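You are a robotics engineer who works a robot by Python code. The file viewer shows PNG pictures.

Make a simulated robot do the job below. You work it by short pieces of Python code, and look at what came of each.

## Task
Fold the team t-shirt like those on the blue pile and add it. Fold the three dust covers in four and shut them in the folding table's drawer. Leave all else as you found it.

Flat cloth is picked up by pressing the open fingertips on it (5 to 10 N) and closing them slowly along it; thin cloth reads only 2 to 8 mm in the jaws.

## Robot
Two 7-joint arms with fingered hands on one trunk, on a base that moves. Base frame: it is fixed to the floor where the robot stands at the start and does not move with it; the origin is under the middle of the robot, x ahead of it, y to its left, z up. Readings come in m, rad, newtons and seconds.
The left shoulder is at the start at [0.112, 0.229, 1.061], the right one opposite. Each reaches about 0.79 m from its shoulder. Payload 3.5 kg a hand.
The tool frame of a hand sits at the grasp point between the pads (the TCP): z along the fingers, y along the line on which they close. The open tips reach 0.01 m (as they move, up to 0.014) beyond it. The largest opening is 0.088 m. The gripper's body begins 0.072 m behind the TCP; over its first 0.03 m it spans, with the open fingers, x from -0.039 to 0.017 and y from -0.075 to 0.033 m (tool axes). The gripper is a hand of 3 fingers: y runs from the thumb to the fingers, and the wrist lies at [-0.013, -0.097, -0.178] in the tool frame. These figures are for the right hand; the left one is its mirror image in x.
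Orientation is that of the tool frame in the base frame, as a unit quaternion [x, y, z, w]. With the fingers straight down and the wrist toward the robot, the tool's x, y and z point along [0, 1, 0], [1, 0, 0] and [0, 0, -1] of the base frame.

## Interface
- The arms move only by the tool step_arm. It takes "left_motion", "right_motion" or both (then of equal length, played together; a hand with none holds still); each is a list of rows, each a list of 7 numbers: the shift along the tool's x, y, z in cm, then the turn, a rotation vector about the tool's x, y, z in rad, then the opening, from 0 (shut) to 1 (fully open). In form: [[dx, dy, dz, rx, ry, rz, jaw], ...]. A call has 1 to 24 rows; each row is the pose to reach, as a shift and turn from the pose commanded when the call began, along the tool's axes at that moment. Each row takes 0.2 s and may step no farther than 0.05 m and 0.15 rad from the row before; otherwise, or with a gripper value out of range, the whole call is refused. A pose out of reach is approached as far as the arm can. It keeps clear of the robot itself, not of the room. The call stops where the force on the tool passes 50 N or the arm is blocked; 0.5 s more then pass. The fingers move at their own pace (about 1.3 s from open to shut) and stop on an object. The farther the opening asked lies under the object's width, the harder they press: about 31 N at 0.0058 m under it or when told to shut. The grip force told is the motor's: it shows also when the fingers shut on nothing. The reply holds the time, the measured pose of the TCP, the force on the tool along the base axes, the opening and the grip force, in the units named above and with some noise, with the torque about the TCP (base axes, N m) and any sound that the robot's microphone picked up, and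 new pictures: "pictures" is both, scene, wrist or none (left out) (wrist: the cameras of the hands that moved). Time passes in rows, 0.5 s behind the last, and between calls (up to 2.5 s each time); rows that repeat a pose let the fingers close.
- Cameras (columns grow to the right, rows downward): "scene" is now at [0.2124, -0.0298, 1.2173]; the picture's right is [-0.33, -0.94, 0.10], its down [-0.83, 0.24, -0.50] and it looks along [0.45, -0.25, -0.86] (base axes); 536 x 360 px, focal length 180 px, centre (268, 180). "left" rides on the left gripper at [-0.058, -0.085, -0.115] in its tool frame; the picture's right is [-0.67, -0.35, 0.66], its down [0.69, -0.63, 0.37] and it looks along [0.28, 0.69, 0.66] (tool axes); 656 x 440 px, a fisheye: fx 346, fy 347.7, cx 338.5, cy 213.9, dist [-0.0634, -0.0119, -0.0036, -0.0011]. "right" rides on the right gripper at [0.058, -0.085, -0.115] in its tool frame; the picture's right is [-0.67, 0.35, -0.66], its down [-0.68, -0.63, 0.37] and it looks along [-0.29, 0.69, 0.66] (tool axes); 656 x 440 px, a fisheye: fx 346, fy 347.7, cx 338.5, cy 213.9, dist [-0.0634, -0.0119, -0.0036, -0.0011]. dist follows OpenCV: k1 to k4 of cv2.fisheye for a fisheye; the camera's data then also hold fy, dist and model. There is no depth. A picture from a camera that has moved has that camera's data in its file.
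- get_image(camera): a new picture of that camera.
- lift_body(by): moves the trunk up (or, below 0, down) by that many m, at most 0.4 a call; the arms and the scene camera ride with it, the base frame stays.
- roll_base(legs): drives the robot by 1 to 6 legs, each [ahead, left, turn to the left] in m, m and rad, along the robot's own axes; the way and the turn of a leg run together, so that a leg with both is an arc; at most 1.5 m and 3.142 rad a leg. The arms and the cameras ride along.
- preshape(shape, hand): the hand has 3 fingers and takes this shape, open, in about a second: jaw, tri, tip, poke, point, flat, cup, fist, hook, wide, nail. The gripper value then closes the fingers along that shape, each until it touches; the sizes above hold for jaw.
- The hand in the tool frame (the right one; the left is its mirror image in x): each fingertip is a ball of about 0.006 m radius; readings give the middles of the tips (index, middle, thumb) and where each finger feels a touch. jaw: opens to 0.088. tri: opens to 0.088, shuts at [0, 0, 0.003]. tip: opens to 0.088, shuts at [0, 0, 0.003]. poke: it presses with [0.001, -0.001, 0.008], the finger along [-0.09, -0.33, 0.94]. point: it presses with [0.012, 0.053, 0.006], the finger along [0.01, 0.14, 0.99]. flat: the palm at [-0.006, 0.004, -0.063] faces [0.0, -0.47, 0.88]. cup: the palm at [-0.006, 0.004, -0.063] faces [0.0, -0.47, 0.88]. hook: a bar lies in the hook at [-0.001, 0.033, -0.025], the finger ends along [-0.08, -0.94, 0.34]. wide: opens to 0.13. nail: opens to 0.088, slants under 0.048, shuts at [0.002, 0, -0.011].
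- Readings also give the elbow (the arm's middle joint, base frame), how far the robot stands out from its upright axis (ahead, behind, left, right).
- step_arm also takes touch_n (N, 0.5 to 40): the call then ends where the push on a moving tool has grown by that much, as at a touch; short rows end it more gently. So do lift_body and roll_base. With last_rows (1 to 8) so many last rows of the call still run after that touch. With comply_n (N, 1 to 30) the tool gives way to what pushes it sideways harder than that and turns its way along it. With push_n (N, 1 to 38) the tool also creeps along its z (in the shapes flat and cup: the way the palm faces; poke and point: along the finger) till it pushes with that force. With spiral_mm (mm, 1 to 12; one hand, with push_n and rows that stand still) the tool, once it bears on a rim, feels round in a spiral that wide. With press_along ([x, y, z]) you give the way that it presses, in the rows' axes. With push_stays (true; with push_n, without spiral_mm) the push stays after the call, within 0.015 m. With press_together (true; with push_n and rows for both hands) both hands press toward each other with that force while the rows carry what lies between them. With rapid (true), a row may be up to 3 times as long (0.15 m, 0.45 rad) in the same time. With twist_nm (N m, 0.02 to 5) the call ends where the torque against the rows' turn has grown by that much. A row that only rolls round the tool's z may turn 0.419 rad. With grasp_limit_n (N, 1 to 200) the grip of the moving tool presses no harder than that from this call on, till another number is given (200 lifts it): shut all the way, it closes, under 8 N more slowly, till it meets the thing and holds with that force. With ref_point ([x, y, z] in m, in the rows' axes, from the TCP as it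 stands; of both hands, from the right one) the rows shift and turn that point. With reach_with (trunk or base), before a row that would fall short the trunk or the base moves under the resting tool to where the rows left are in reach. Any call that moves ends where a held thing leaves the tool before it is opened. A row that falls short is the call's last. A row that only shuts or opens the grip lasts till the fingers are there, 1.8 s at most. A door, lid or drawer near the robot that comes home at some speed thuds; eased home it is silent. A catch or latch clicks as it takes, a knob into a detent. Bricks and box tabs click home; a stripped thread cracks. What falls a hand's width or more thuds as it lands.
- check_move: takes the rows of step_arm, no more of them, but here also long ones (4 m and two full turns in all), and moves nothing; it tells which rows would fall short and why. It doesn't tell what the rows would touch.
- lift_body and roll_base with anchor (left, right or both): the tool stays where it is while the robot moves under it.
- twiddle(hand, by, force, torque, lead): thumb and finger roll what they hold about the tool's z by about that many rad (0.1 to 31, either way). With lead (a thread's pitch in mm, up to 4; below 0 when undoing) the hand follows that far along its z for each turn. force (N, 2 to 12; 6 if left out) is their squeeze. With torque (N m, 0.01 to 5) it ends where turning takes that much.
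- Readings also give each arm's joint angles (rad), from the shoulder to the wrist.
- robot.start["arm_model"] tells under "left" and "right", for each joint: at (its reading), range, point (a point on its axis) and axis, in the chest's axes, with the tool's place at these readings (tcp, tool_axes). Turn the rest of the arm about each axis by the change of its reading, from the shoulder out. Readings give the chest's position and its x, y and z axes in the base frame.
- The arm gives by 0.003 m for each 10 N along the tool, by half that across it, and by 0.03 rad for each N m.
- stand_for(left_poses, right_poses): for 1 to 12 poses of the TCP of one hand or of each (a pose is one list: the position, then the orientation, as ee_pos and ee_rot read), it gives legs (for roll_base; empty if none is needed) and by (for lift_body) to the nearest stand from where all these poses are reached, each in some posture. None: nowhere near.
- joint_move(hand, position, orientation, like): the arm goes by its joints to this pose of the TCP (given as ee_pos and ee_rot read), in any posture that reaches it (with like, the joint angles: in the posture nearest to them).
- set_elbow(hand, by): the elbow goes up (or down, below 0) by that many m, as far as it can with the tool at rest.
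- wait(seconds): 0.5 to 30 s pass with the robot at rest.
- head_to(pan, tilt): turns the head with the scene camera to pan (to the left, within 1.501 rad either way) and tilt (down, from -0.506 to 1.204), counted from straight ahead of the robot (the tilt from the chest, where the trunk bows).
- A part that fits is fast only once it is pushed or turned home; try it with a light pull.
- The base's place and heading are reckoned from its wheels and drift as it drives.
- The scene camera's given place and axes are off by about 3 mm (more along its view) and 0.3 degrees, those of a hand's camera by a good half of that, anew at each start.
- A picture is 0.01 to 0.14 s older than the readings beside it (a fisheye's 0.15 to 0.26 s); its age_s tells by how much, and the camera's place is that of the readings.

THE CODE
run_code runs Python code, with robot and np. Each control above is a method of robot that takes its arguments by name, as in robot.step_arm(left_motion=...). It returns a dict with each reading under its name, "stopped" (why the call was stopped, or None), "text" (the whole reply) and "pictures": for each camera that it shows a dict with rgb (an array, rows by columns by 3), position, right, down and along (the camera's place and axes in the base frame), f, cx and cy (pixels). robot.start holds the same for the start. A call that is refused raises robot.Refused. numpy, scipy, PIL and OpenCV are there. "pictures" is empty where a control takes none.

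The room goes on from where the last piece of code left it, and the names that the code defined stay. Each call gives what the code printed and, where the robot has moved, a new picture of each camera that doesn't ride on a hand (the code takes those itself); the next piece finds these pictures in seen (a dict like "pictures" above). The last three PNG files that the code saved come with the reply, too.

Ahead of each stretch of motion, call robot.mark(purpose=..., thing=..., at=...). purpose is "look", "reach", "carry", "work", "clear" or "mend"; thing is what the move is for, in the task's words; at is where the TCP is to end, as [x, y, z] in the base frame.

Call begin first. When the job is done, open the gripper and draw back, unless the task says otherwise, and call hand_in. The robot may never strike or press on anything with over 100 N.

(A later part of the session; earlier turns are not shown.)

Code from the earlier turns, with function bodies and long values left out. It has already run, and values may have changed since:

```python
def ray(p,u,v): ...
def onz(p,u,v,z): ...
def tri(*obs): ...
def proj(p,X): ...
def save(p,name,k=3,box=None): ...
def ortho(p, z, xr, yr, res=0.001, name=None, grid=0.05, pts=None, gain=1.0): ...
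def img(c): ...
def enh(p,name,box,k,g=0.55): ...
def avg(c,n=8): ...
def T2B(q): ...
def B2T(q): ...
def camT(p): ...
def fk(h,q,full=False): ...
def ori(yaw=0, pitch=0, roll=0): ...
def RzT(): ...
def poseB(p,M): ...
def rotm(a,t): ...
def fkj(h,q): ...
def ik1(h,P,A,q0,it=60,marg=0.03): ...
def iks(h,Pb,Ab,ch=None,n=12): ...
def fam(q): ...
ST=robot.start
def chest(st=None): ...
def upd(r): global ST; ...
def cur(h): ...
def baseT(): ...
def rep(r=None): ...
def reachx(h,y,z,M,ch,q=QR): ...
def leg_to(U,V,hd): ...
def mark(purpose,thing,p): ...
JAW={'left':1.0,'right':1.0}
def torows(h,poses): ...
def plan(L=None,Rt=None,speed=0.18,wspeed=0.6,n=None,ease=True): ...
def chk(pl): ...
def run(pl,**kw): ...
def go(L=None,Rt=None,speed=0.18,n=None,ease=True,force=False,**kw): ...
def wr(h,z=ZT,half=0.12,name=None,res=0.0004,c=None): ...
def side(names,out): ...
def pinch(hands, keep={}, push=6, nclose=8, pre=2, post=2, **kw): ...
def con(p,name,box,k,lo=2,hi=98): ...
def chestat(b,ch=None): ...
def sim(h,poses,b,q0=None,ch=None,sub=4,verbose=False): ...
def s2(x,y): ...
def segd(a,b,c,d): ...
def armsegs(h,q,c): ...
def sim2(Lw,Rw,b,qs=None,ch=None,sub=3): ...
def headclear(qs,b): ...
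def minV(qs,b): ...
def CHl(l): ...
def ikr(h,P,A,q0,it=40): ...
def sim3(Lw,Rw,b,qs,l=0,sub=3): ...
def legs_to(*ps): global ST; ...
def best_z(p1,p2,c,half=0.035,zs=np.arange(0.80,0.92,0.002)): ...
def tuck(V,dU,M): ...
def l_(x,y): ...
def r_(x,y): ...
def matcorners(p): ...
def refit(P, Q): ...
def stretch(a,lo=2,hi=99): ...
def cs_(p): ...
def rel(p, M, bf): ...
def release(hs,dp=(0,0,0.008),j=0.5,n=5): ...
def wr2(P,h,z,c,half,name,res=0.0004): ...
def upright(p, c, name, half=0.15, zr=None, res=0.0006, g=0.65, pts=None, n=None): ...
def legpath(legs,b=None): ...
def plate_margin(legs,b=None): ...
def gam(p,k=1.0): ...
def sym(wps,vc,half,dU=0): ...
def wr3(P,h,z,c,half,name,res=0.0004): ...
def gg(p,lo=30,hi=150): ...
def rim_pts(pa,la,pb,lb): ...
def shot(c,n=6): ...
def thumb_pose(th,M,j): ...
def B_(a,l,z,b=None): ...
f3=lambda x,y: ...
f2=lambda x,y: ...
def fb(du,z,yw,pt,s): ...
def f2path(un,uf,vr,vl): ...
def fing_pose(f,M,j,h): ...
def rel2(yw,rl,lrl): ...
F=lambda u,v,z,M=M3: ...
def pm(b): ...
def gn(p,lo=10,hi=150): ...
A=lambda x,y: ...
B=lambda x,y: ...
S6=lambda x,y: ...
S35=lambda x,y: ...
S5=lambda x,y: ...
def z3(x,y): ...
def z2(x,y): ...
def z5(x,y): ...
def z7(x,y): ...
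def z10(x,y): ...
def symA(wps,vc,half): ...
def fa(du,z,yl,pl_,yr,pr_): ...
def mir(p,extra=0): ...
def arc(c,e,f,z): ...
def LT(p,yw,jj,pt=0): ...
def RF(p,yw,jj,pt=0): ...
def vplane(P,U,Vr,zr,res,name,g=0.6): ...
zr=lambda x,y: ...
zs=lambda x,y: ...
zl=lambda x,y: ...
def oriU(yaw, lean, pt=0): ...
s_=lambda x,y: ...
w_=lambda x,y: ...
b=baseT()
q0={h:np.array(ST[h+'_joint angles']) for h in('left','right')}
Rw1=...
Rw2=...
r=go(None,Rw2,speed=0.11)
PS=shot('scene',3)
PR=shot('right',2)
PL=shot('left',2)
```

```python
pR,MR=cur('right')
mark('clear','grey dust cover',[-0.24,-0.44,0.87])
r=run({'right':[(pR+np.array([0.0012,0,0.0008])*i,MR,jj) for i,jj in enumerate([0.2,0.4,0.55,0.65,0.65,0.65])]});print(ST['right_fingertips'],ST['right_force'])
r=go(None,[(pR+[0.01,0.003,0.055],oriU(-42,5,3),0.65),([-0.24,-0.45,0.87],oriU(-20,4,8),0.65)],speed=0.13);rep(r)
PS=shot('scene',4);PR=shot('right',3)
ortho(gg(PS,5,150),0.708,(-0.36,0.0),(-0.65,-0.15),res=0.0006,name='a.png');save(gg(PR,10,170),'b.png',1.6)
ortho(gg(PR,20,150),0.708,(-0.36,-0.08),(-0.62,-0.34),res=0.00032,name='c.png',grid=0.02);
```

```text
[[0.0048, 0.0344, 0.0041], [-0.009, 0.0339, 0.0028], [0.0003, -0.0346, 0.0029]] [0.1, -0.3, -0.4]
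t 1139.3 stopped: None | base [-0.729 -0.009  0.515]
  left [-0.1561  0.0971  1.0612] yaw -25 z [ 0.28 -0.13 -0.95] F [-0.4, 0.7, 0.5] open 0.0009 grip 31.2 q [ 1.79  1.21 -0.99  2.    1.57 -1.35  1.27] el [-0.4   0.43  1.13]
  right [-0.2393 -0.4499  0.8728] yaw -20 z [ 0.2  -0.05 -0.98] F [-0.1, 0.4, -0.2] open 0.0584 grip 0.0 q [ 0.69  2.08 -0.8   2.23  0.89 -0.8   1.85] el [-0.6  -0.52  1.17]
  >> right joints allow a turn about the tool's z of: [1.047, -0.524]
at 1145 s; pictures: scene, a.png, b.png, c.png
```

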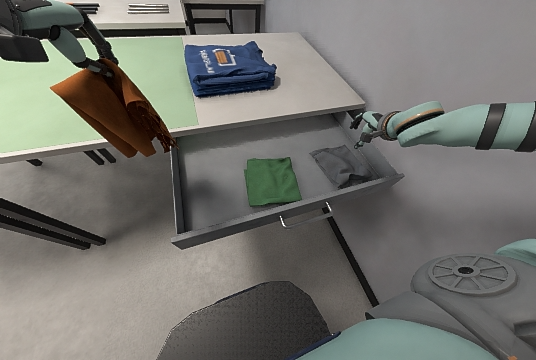

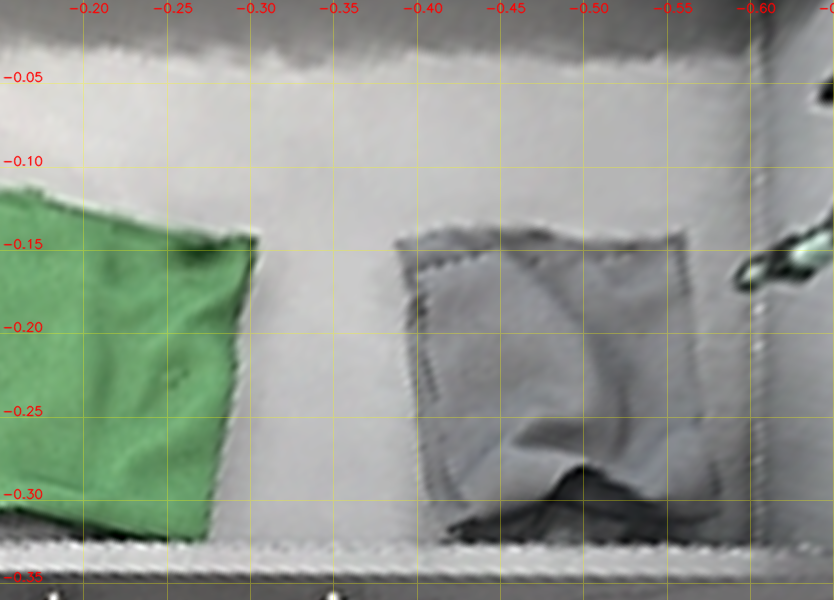

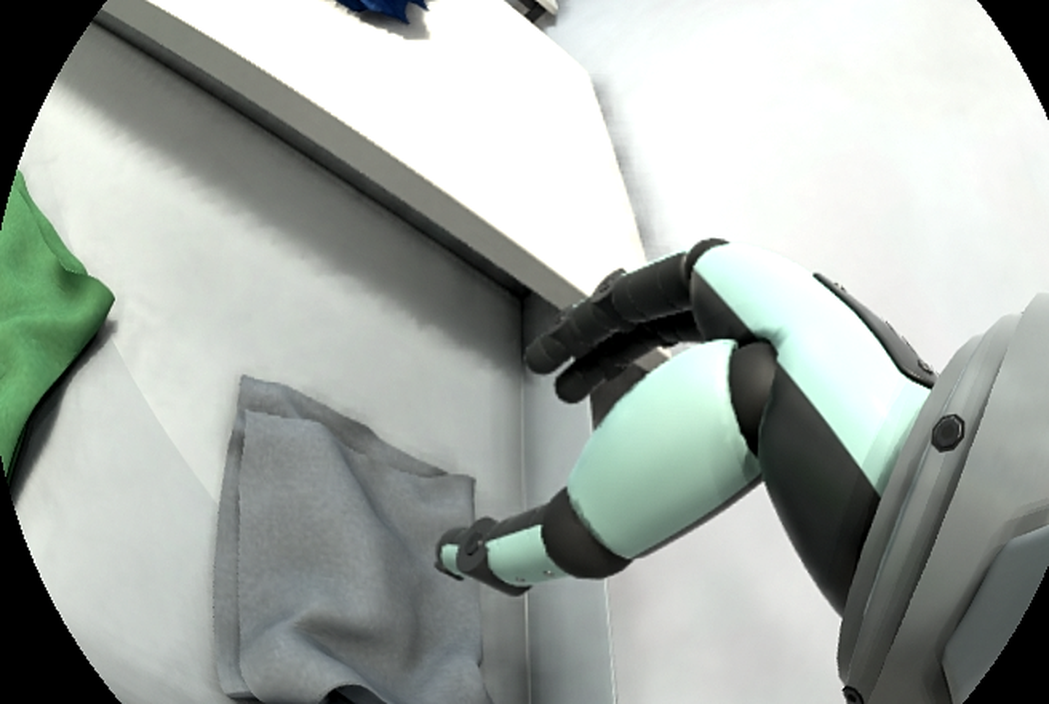

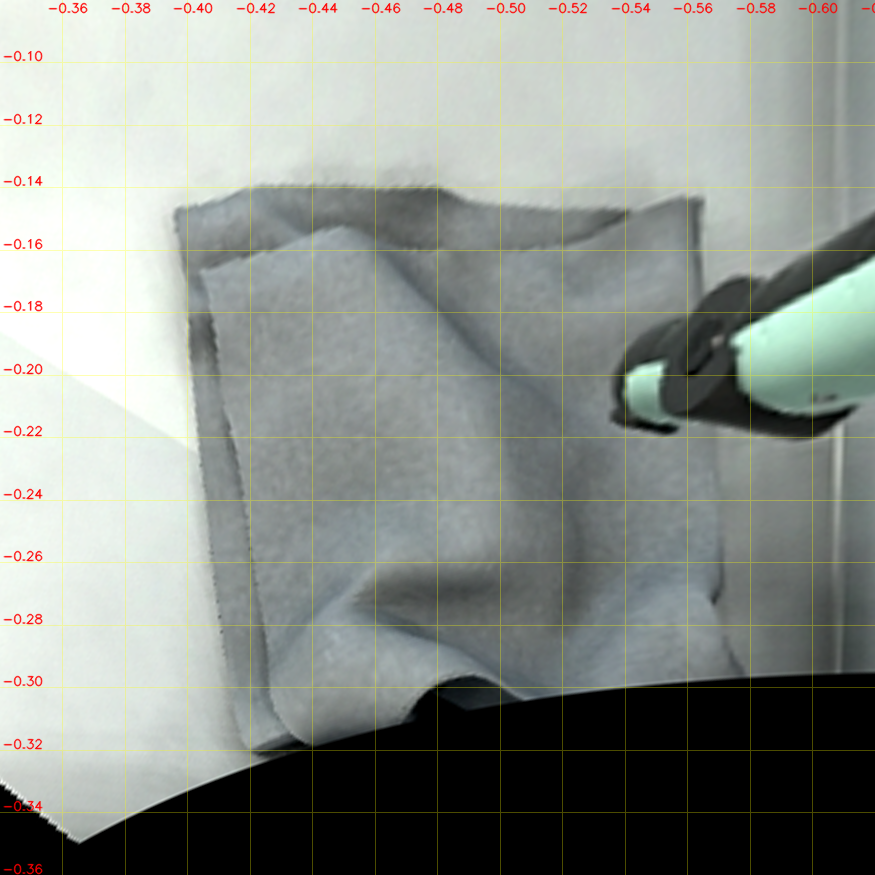

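```python
PL=shot('left',2);pL=cur('left')[0]
save(PS,'b.png',7,(40,45,185,165));save(PL,'c.png',1.6)
s7=lambda x,y:(40+x/7,45+y/7)
for nm,a,b_ in [('left top',(60,288),(464,700)),('R loop outer',(750,392),(858,382)),('R loop inner side',(608,425),(832,490)),('left bottom thumb side',(800,750),(878,602)),('left bottom 2',(735,782),(852,652)),('left bottom far',(610,788),(782,690)),('right bottom',(875,752),(880,574)),('notch',(810,645),(795,550))]:
    X,e=tri((PS,*s7(*a)),(PL,*w_(*b_)));print(nm,np.round(X-pL,3),e)
```

```text
left top [-0.032  0.071  0.001] [0.0003, 0.0003]
R loop outer [-0.062 -0.048 -0.019] [0.0008, 0.0008]
R loop inner side [-0.071 -0.021 -0.016] [0.0002, 0.0002]
left bottom thumb side [-0.05  -0.009 -0.144] [0.0003, 0.0003]
left bottom 2 [-0.05   0.014 -0.154] [0.0005, 0.0005]
left bottom far [-0.028  0.052 -0.167] [0.0042, 0.0042]
right bottom [-0.033 -0.022 -0.168] [0.0005, 0.0005]
notch [ 0.01  -0.01  -0.154] [0.0025, 0.0025]
at 1149 s; pictures: b.png, c.png
```

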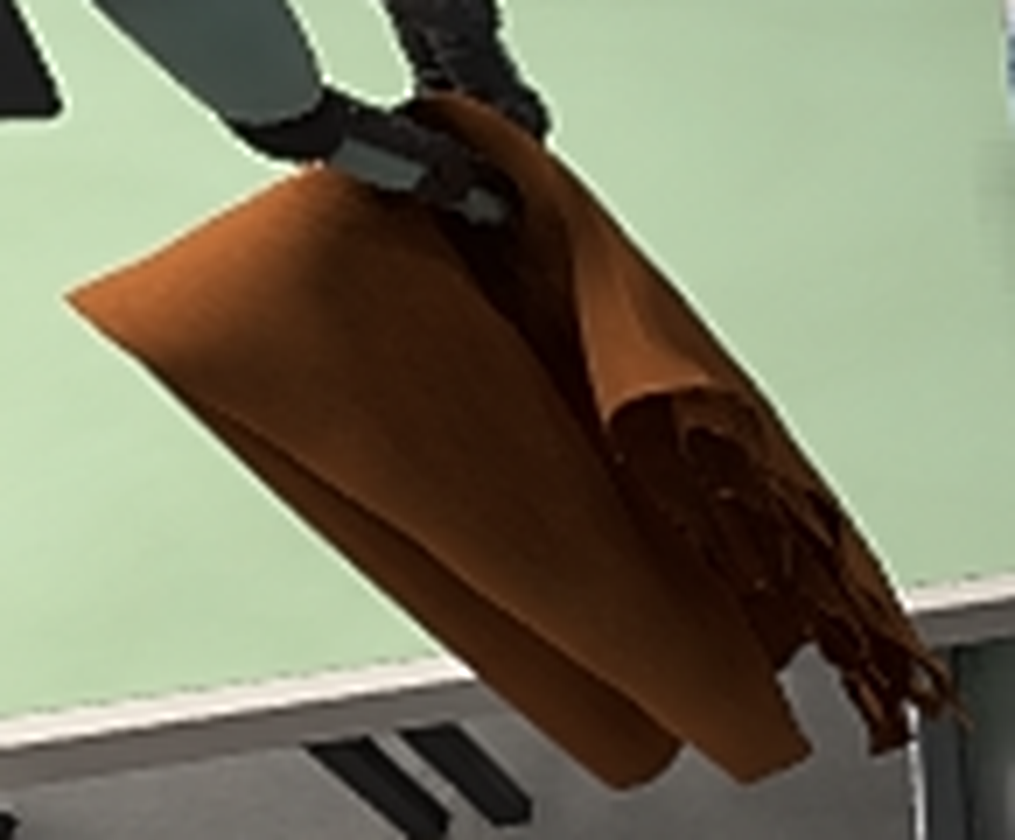

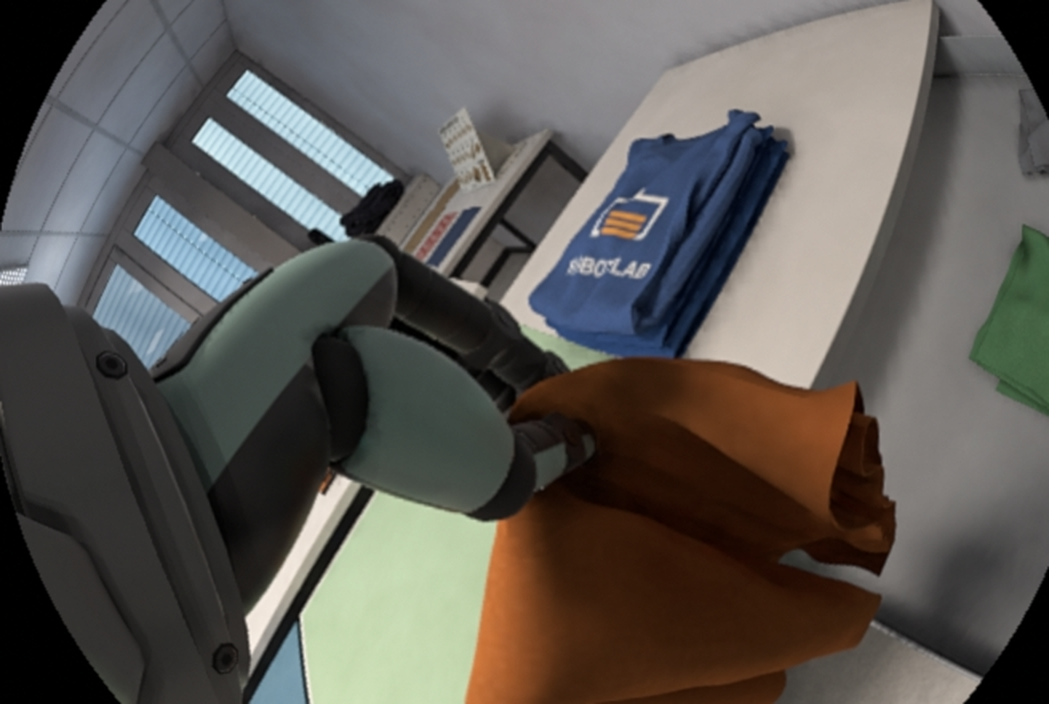

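```python
V=-0.003
Lw=[([-0.24,0.04,0.99],ori(-14,12),0),([-0.288,V,0.915],ori(-7,4),0),([-0.29,V,0.875],ori(-6,0),0),([-0.25,V,0.858],ori(-6,0),0),([-0.19,V,0.84],ori(-6,0),0),([-0.13,V,0.806],ori(-6,1),0),([-0.095,V,0.768],ori(-6,3),0),([-0.078,V,0.734],ori(-6,5),0)]
q0={h:np.array(ST[h+'_joint angles']) for h in('left','right')}
for k in (3,8):
    s,qq=sim3([cur('left')]+[w[:2] for w in Lw[:k]],[cur('right')]*(k+1),b,q0,0.003);print(k,s,np.round(qq['left'],2))
pl=plan(Lw,None,speed=0.11);t=chk(pl);print(t,len(pl['left']))
if 'short' not in t:
    mark('carry','orange dust cover',Lw[-1][0])
    r=run(pl);rep(r)
    PS=shot('scene',2);PL=shot('left',1)
    ortho(PS,0.708,(-0.36,0.0),(-0.3,0.2),res=0.0006,name='a.png',gain=1.4);save(PL,'b.png',1.6)
```

```text
3 {'err': 0.0, 'clear': 0.22, 'el': 1.08, 'head': 0.101, 'minV': -0.59} [ 1.86  0.74 -1.36  2.24  1.64 -1.95  2.44]
8 {'err': 0.0, 'clear': 0.22, 'el': 0.92, 'head': 0.101, 'minV': -0.59} [ 1.36  0.45 -1.08  1.34  0.88 -1.4   1.51]
every row is in reach 25
t 1158.7 stopped: None | base [-0.729 -0.009  0.515]
  left [-0.0755 -0.0011  0.7322] yaw -6 z [ 0.08 -0.01 -1.  ] F [-0.6, -0.4, 0.0] open 0.0009 grip 31.2 q [ 1.54  0.5  -1.43  1.32  0.99 -1.21  1.68] el [-0.33  0.26  0.98]
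  right [-0.2394 -0.4503  0.8724] yaw -20 z [ 0.2  -0.05 -0.98] F [0.0, 0.1, -0.3] open 0.0584 grip 0.1 q [ 0.69  2.08 -0.8   2.23  0.89 -0.8   1.85] el [-0.6  -0.52  1.18]
  >> left joints allow a turn about the tool's z of: [0.698, -1.222]
at 1159 s; pictures: scene, a.png, b.png
```

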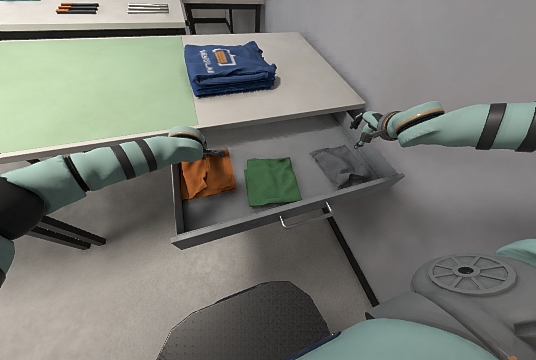

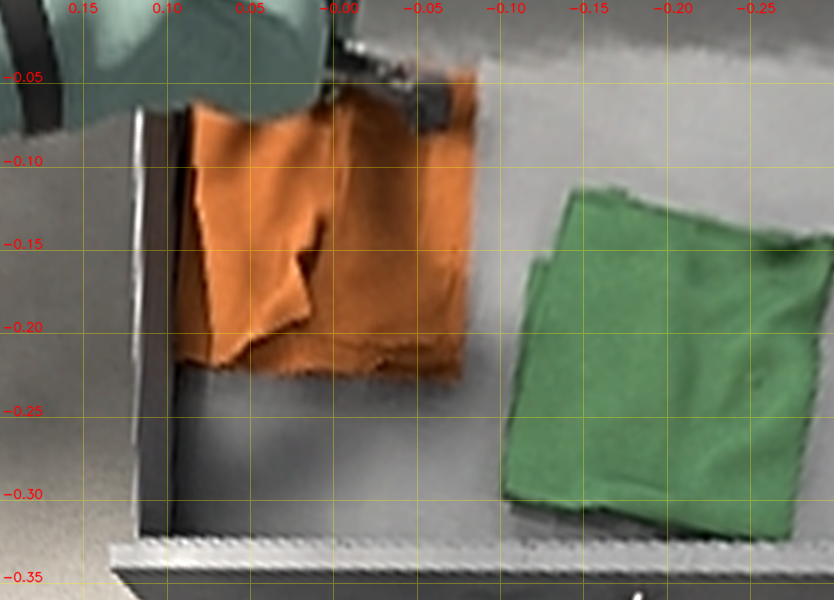

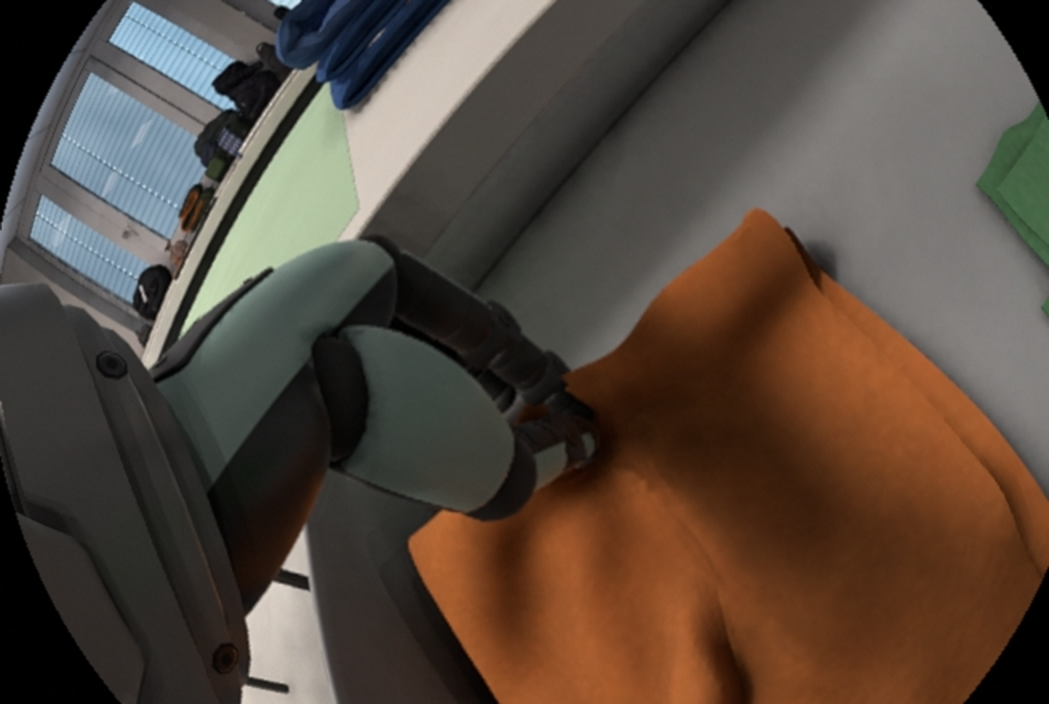

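```python
pL,ML=cur('left')
mark('clear','orange dust cover',[-0.15,0.0,0.87])
r=run({'left':[(pL-ML[:,1]*0.022*jj+[0,0,0.004*jj],ML,jj) for jj in [0.2,0.4,0.6,0.75,0.75,0.75,0.75]]});rep(r);print(ST['left_fingertips'])
PL=shot('left',1);save(PL,'b.png',1.6)
```

```text
t 1160.2 stopped: None | base [-0.729 -0.009  0.515]
  left [-0.0928  0.0015  0.7355] yaw -6 z [ 0.09 -0.01 -1.  ] F [-0.2, -0.6, -0.9] open 0.0648 grip 0.0 q [ 1.53  0.54 -1.43  1.41  0.98 -1.26  1.74] el [-0.33  0.27  0.98]
  right [-0.2394 -0.4502  0.8724] yaw -20 z [ 0.2  -0.05 -0.98] F [0.0, 0.3, 0.1] open 0.0584 grip 0.0 q [ 0.69  2.08 -0.8   2.23  0.89 -0.8   1.85] el [-0.6  -0.52  1.18]
  >> left joints allow a turn about the tool's z of: [0.698, -1.396]
[[-0.0053, 0.0381, 0.0032], [0.0105, 0.0382, 0.0031], [-0.0001, -0.0391, 0.0018]]
at 1160 s; pictures: scene, b.png
```

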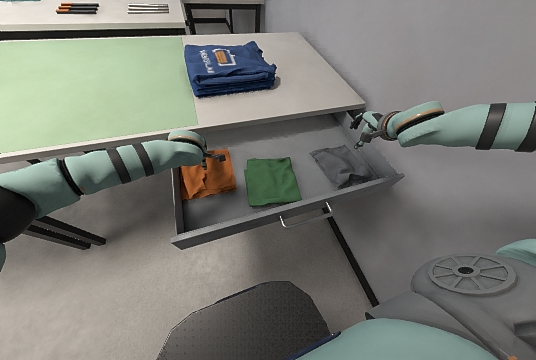

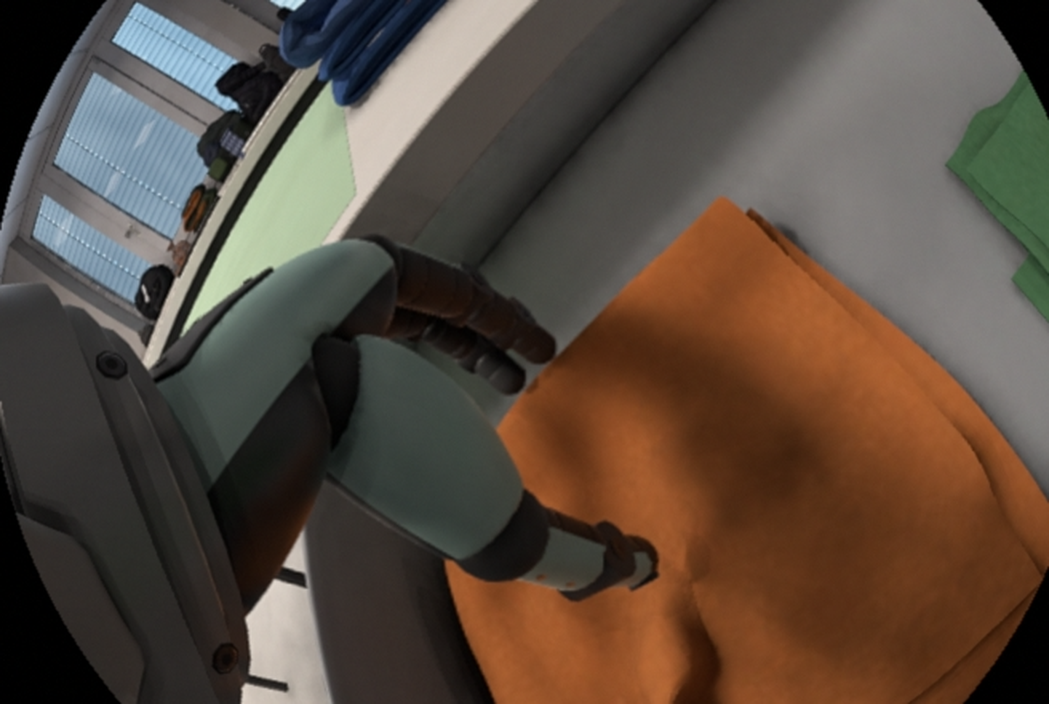

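```python
pL,ML=cur('left')
r=go([(pL+[-0.015,0,0.05],ori(-12,5),0.75),([-0.19,0.0,0.86],ori(-45,4),0.7)],None,speed=0.14);rep(r)
PS=shot('scene',6);PL=shot('left',4);PR=shot('right',4)
ortho(PS,0.708,(-0.36,0.0),(-0.65,0.15),res=0.0007,name='a.png',gain=1.5);ortho(PL,0.706,(-0.28,0.0),(-0.14,0.14),res=0.00032,name='b.png',grid=0.02,gain=1.3);save(PR,'c.png',1.6)
```

```text
t 1162.6 stopped: None | base [-0.729 -0.009  0.515]
  left [-0.1907  0.      0.8613] yaw -45 z [ 0.05 -0.05 -1.  ] F [0.6, 0.4, -0.5] open 0.0614 grip 0.0 q [ 1.68  0.9  -1.33  1.92  1.36 -1.06  1.07] el [-0.35  0.36  1.07]
  right [-0.2394 -0.4502  0.8723] yaw -20 z [ 0.2  -0.05 -0.98] F [0.0, 0.5, 0.1] open 0.0584 grip 0.0 q [ 0.69  2.08 -0.8   2.23  0.89 -0.8   1.85] el [-0.6  -0.52  1.18]
  >> left joints allow a turn about the tool's z of: [2.094, -1.92]
at 1163 s; pictures: scene, a.png, b.png, c.png
```

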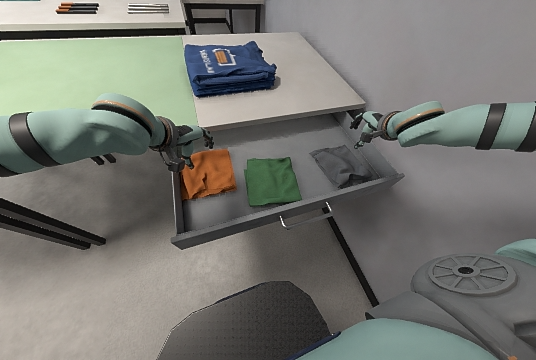

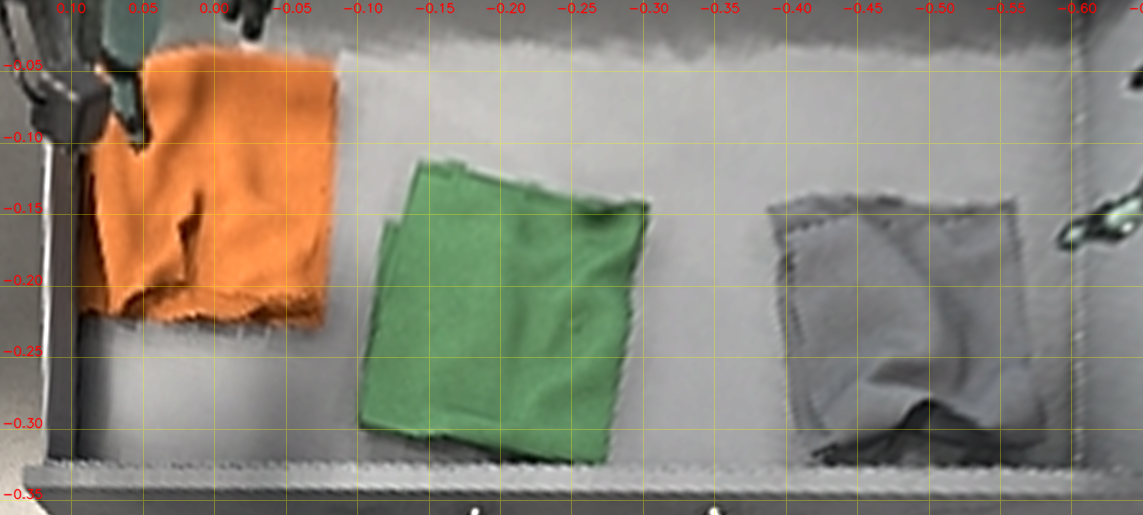

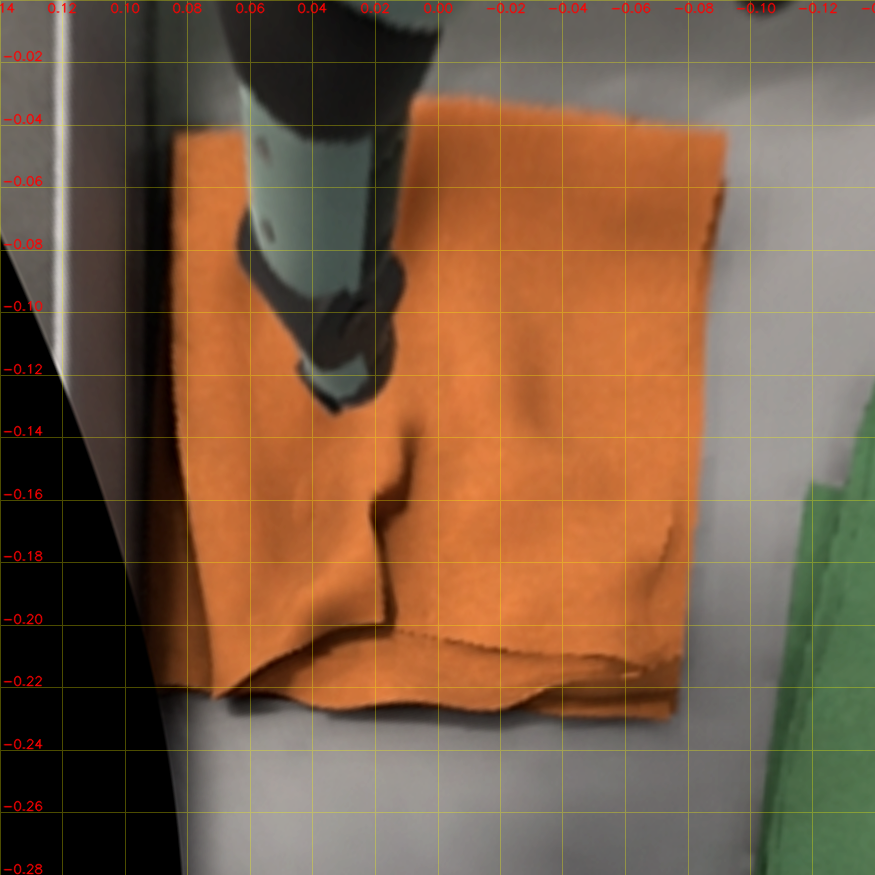

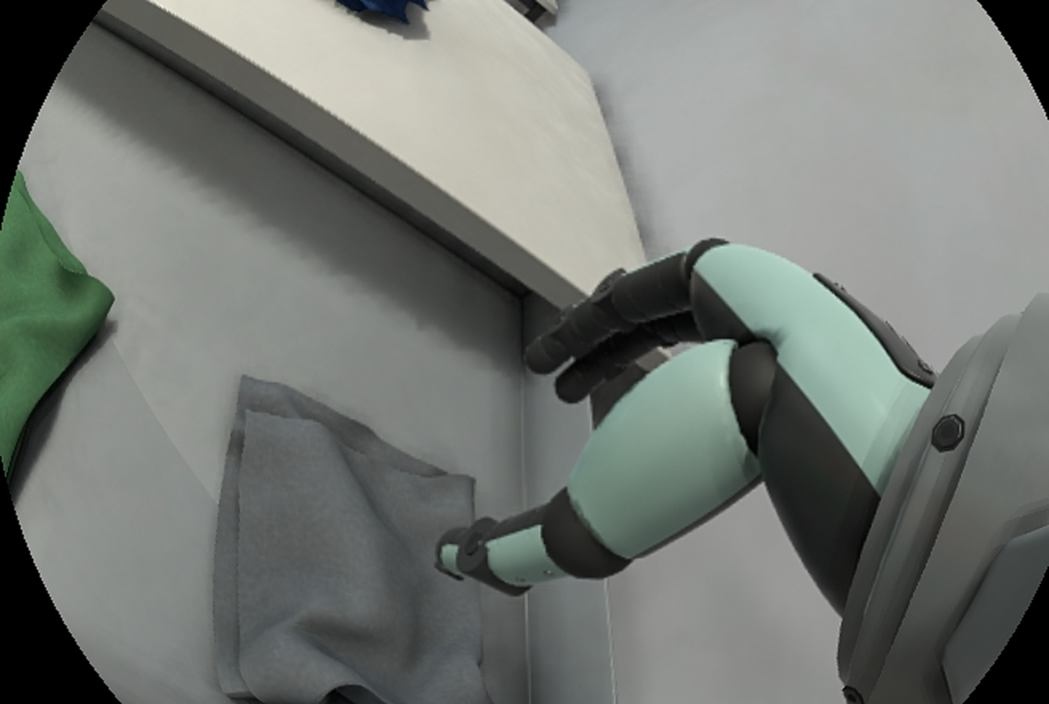

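```python
def tp(Pa,Xa,Pb,Xb): return tri((Pa,*proj(Pa,Xa)),(Pb,*proj(Pb,Xb)))
print('orange pleat',tp(PS,[-0.196,0.02,0.708],PL,[-0.199,0.018,0.706]))
print('orange far edge',tp(PS,[-0.044,-0.088,0.708],PL,[-0.043,-0.092,0.706]))
print('grey edge',tp(PS,[-0.280,-0.500,0.708],PR,[-0.297,-0.488,0.708]))
print('grey ridge',tp(PS,[-0.152,-0.455,0.708],PR,[-0.153,-0.451,0.708]))
save(gg(PS,5,140),'a.png',12,(300,135,380,200));save(PS,'b.png',12,(170,140,250,210))
```

```text
orange pleat (array([-0.2055,  0.0184,  0.7233]), [0.0, 0.0])
orange far edge (array([-0.0533, -0.0871,  0.7173]), [0.0005, 0.0005])
grey edge (array([-0.2991, -0.468 ,  0.7464]), [0.0021, 0.0021])
grey ridge (array([-0.1583, -0.4481,  0.7165]), [0.0002, 0.0002])
at 1163 s; pictures: a.png, b.png
```

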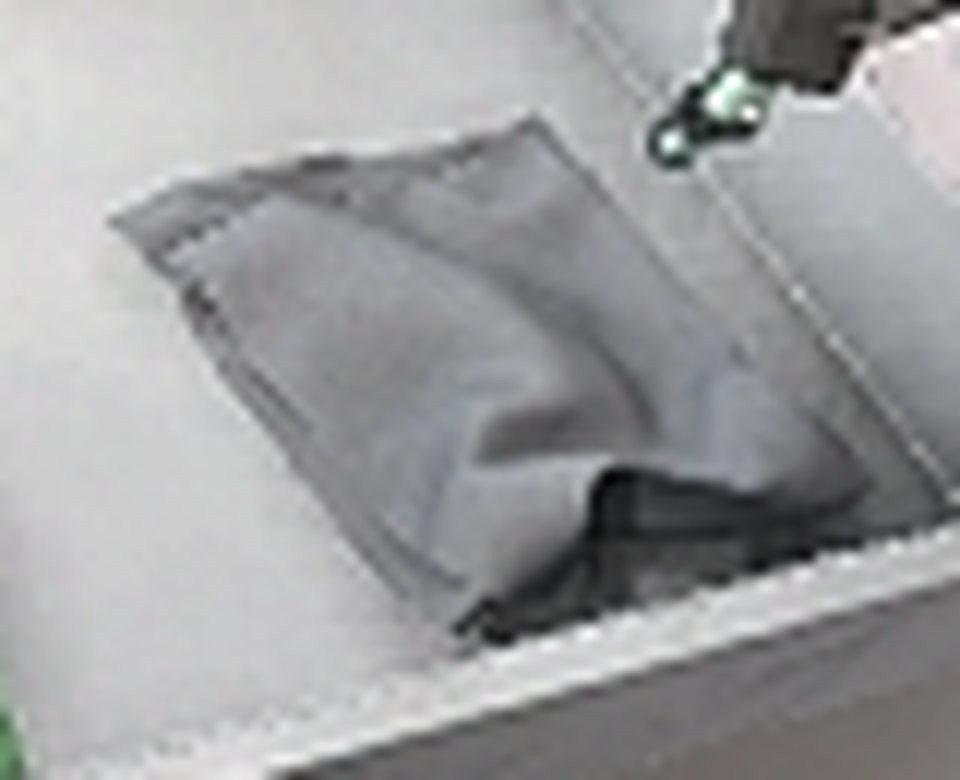

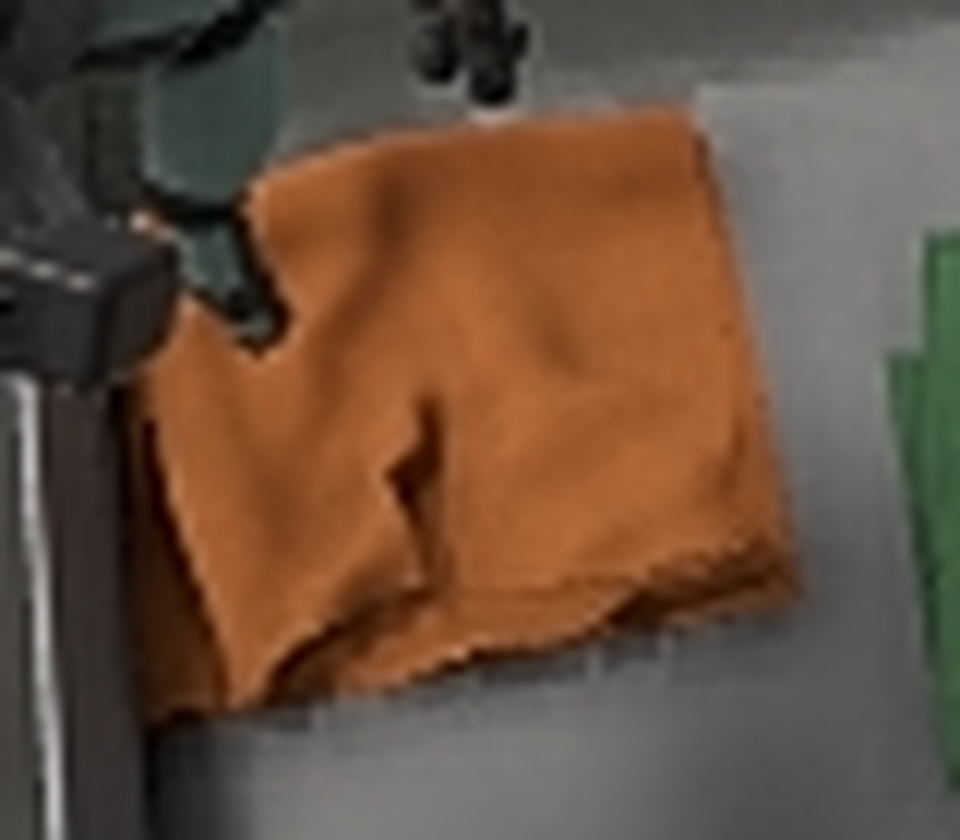

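```python
Ms=oriU(-55,-5,0);j=0.65
g=thumb_pose(np.array([-0.300,-0.456,0.708]),Ms,j);print(g,g+Ms@np.array([0,0.034,0]))
Rw=[(g+[0.022,-0.004,0.085],oriU(-45,-2,2),j),(g+[0.012,-0.004,0.04],Ms,j),(g,Ms,j)]
pl=plan(None,Rw,speed=0.09);t=chk(pl);print(t)
print(chk(plan(None,Rw+[(g-Ms[:,1]*0.015,Ms,1)],speed=0.09)))
if 'short' not in t:
    mark('work','grey dust cover',g)
    r=run(pl);rep(r)
    rows=[[0,0,0,0,0,0,j]]*4+[[0,-1.5*f,0,0,0,0,j+(1-j)*f] for f in (0.25,0.5,0.75,1,1)]
    r=upd(robot.step_arm(right_motion=rows,push_n=4));JAW['right']=1.0;rep(r)
    PR=shot('right',2);save(gg(PR,10,170),'b.png',1.6)
```

```text
[-0.2807 -0.4843  0.7088] [-0.2612 -0.5121  0.7071]
every row is in reach
every row is in reach
t 1165.2 stopped: None | base [-0.729 -0.009  0.515]
  left [-0.1916 -0.      0.8609] yaw -45 z [ 0.05 -0.05 -1.  ] F [-0.4, -0.3, 0.1] open 0.0614 grip 0.3 q [ 1.69  0.9  -1.35  1.92  1.35 -1.04  1.07] el [-0.35  0.36  1.07]
  right [-0.2806 -0.4849  0.711 ] yaw -55 z [-0.08 -0.01 -1.  ] F [1.3, 0.4, 9.1] open 0.0594 grip 0.1 q [ 0.68  1.61 -0.95  1.99  1.13 -1.43  2.28] el [-0.54 -0.53  1.04]
  >> right joints allow a turn about the tool's z of: [0.698, -0.873]
t 1167.5 stopped: None | base [-0.729 -0.009  0.515]
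  left [-0.1913 -0.0005  0.8612] yaw -45 z [ 0.05 -0.05 -1.  ] F [0.4, 0.2, 0.3] open 0.0614 grip 0.1 q [ 1.69  0.9  -1.35  1.92  1.36 -1.04  1.07] el [-0.35  0.36  1.07]
  right [-0.2904 -0.473   0.7119] yaw -55 z [-0.09 -0.   -1.  ] F [-0.4, -0.1, 2.6] open 0.0817 grip 0.1 q [ 0.68  1.62 -0.95  2.05  1.14 -1.48  2.34] el [-0.55 -0.54  1.04]
  >> right joints allow a turn about the tool's z of: [0.524, -0.873]
at 1169 s; pictures: scene, b.png
```

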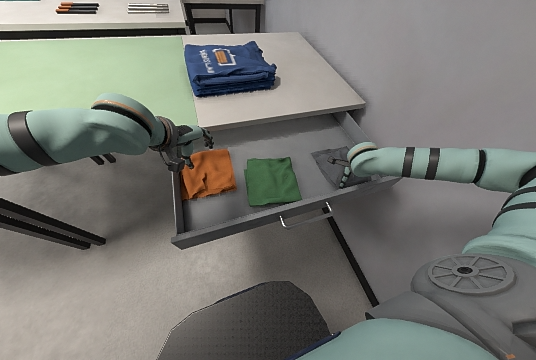

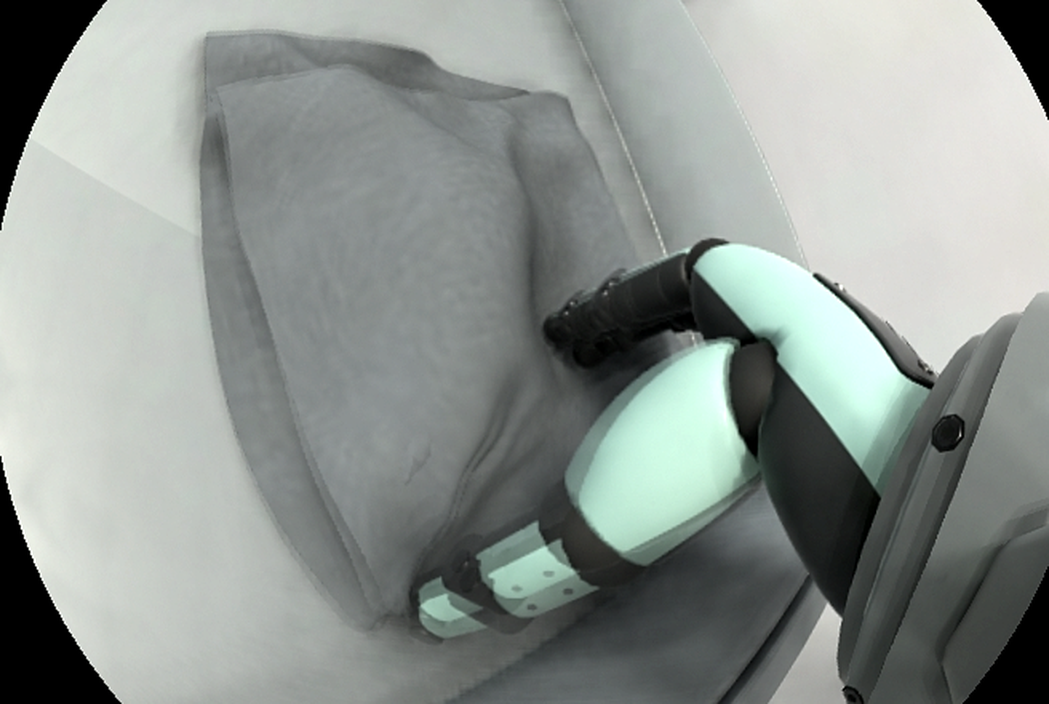

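```python
mark('clear','grey dust cover',cur('right')[0]+[0,0,0.11])
r=upd(robot.lift_body(by=0.11));rep(r)
PS=shot('scene',6);PR=shot('right',4);PL=shot('left',3)
ortho(PS,0.708,(-0.36,0.0),(-0.65,0.15),res=0.0007,name='a.png',gain=1.5);save(gg(PR,10,170),'b.png',1.6);save(PL,'c.png',1.6)
```

```text
t 1170.7 stopped: None | base [-0.729 -0.009  0.515]
  left [-0.1891 -0.0008  0.9682] yaw -45 z [ 0.05 -0.04 -1.  ] F [-0.2, -0.5, -0.7] open 0.0614 grip 0.0 q [ 1.43  0.75 -1.22  1.7   1.41 -1.07  0.84] el [-0.39  0.34  1.15]
  right [-0.29   -0.4742  0.8186] yaw -55 z [-0.09  0.   -1.  ] F [-0.7, 1.3, -0.3] open 0.0854 grip 0.0 q [ 0.48  1.35 -0.74  1.84  1.14 -1.62  2.16] el [-0.59 -0.52  1.1 ]
at 1171 s; pictures: scene, a.png, b.png, c.png
```

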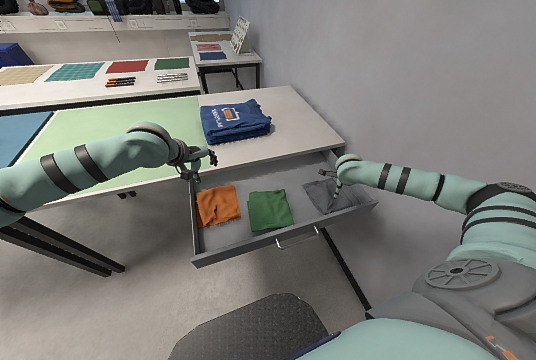

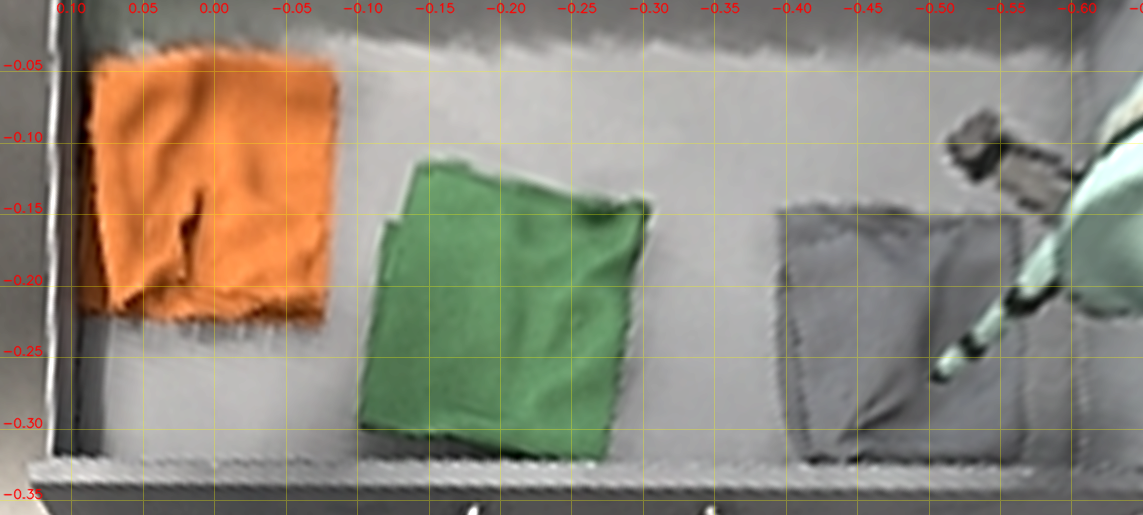

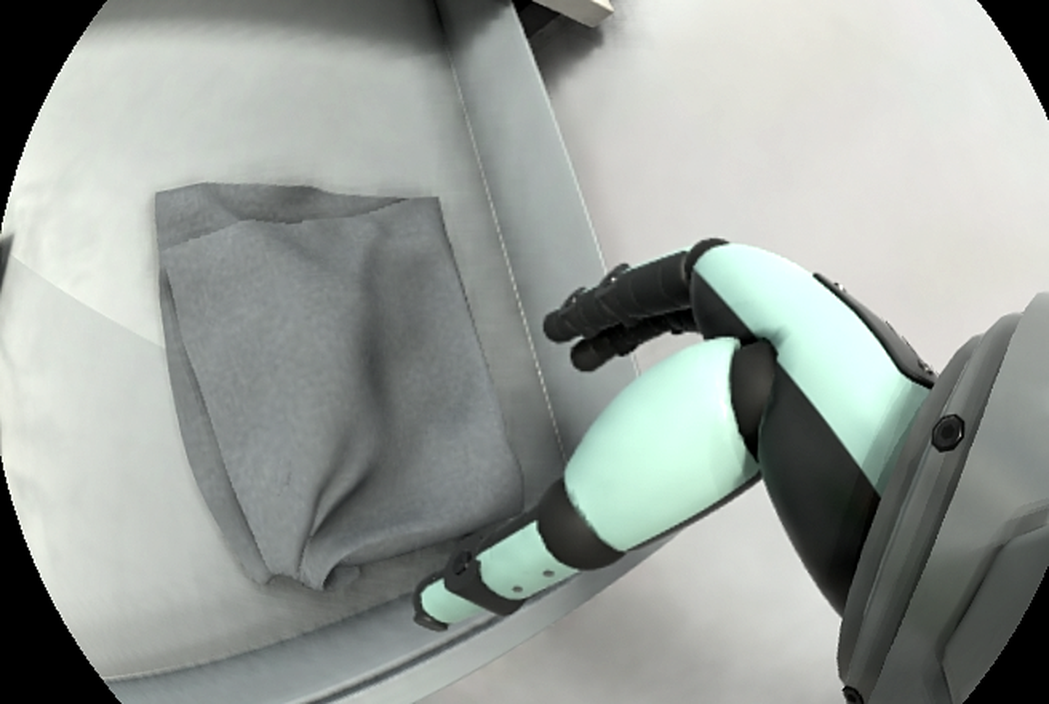

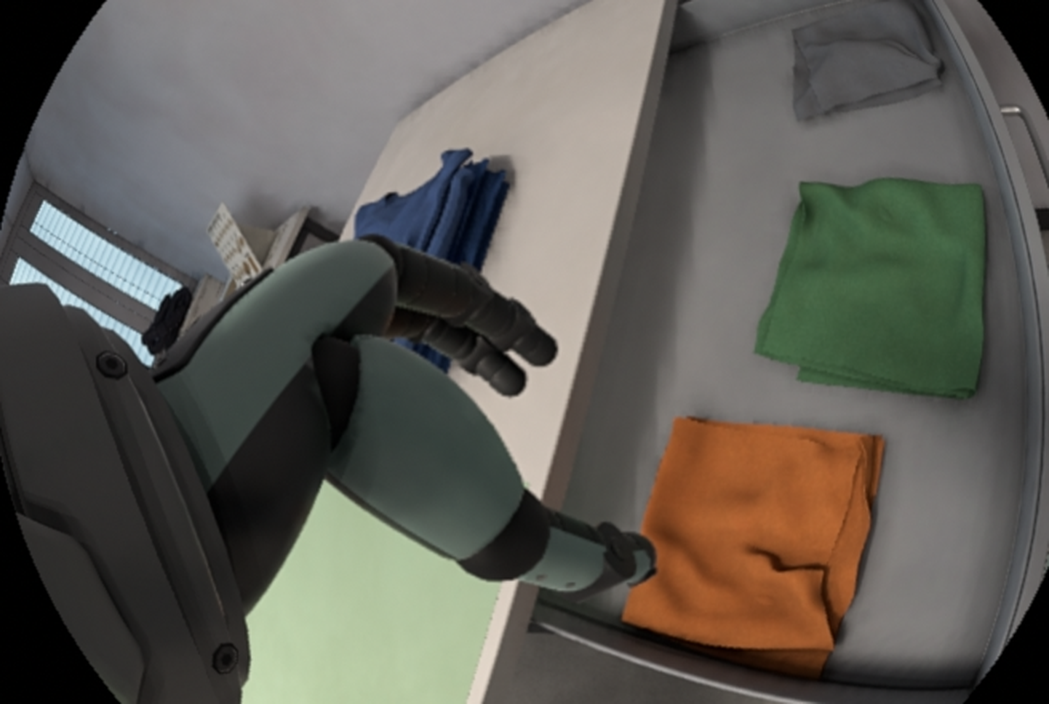

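```python
print(cur('right'), cur('left'), baseT())
P=shot('scene',1)
save(P,'s0.png',2)
```

```text
(array([-0.29  , -0.4742,  0.8186]), array([[ 0.8145,  0.5729, -0.0911],
       [ 0.5754, -0.8179,  0.0013],
       [-0.0737, -0.0535, -0.9958]])) (array([-0.1891, -0.0008,  0.9682]), array([[ 0.7059,  0.7068,  0.0457],
       [ 0.7083, -0.7047, -0.0428],
       [ 0.0019,  0.0626, -0.998 ]])) [-0.7288 -0.009   0.5154]
at 1171 s; pictures: s0.png
```

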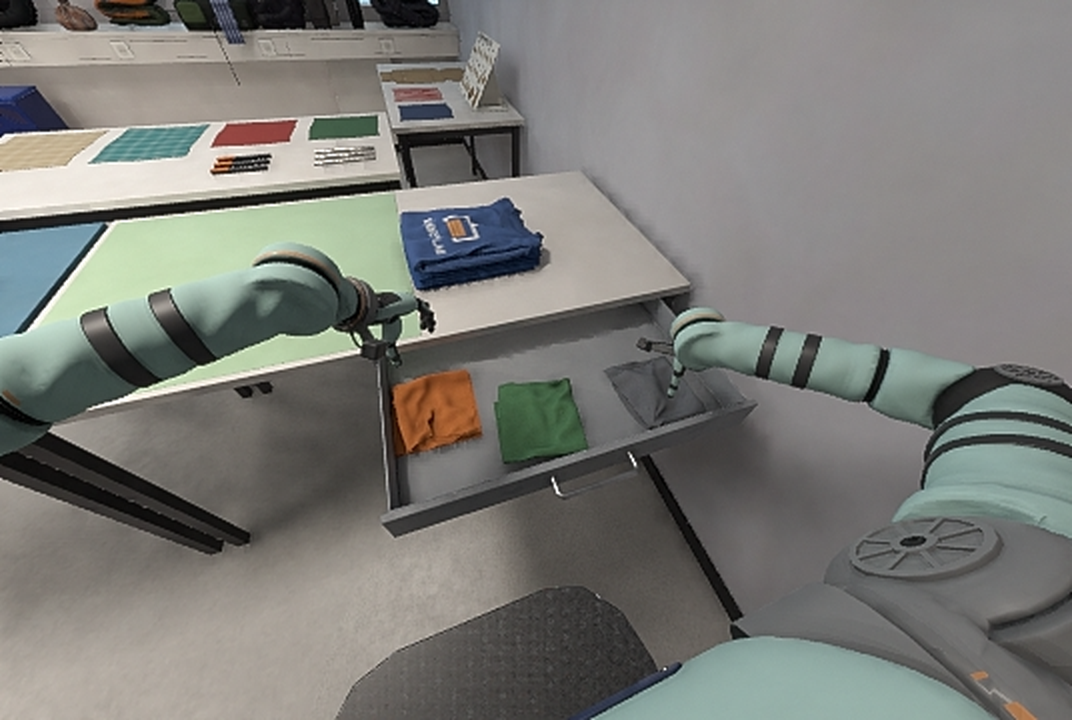

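```python
P=shot('scene',6)
save(P,'s0.png',6,(250,200,350,270))
ortho(P,0.729,(-0.5,-0.25),(-0.45,-0.08),0.0005,'s1.png',0.02)
print(ST['text'] if 'text' in ST else ST.keys())
for pt in (25,35,45,56):
    for yaw in (0,):
        M=ori(yaw,pt);bar=np.array([-0.398,-0.27,0.729]);g=bar+0.005*M[:,2]
        w=[((-0.36,-0.40,0.84),ori(yaw/2-25,pt/2),0.7),(g-0.06*M[:,2],M,0.45),(g,M,0.45)]
        print(pt,yaw,chk(plan(None,w)))
```

```text
clock: 1170.7
left_ee_pos: [0.3174, -0.0297, 0.9682]
left_ee_rot: [0.966, 0.258, 0.009, 0.03]
left_force: [-0.2, -0.5, -0.7]
left_torque: [-0.02, 0.0, 0.02]
left_opening: 0.0614
left_gripper_force: 0.0
left_shape: jaw
left_fingertips: [[-0.0049, 0.0369, 0.0028], [0.0096, 0.0365, 0.0034], [-0.0006, -0.0378, 0.002]]
left_joint angles: [1.428, 0.754, -1.218, 1.696, 1.407, -1.073, 0.843]
left_elbow: [0.2168, 0.3537, 1.1509]
right_ee_pos: [0.096, -0.4602, 0.8186]
right_ee_rot: [0.984, 0.173, -0.041, -0.02]
right_force: [-0.7, 1.3, -0.3]
right_torque: [-0.01, -0.04, 0.01]
right_opening: 0.0854
right_gripper_force: 0.0
right_shape: jaw
right_fingertips: [[0.0054, 0.0494, 0.003], [-0.0091, 0.0507, 0.0025], [-0.0003, -0.0502, 0.0012]]
right_joint angles: [0.482, 1.347, -0.737, 1.843, 1.141, -1.621, 2.162]
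right_elbow: [-0.2019, -0.4306, 1.099]
trunk travel left (down, up): [-0.247, 0.208]
robot x, y, heading: [-0.2057, 0.1037, -0.256]
stands out: [0.594, 0.254, 0.406, 0.589]
chest position: [-0.198, 0.1026, 1.1695]
chest axes: [[0.9602, -0.253, -0.1185], [0.2549, 0.967, 0.0013], [0.1142, -0.0314, 0.993]]
head pan, tilt: [-0.351, 0.75]
25 0 every row is in reach
35 0 every row is in reach
45 0 every row is in reach
56 0 every row is in reach
at 1171 s; pictures: scene, s0.png, s1.png
```

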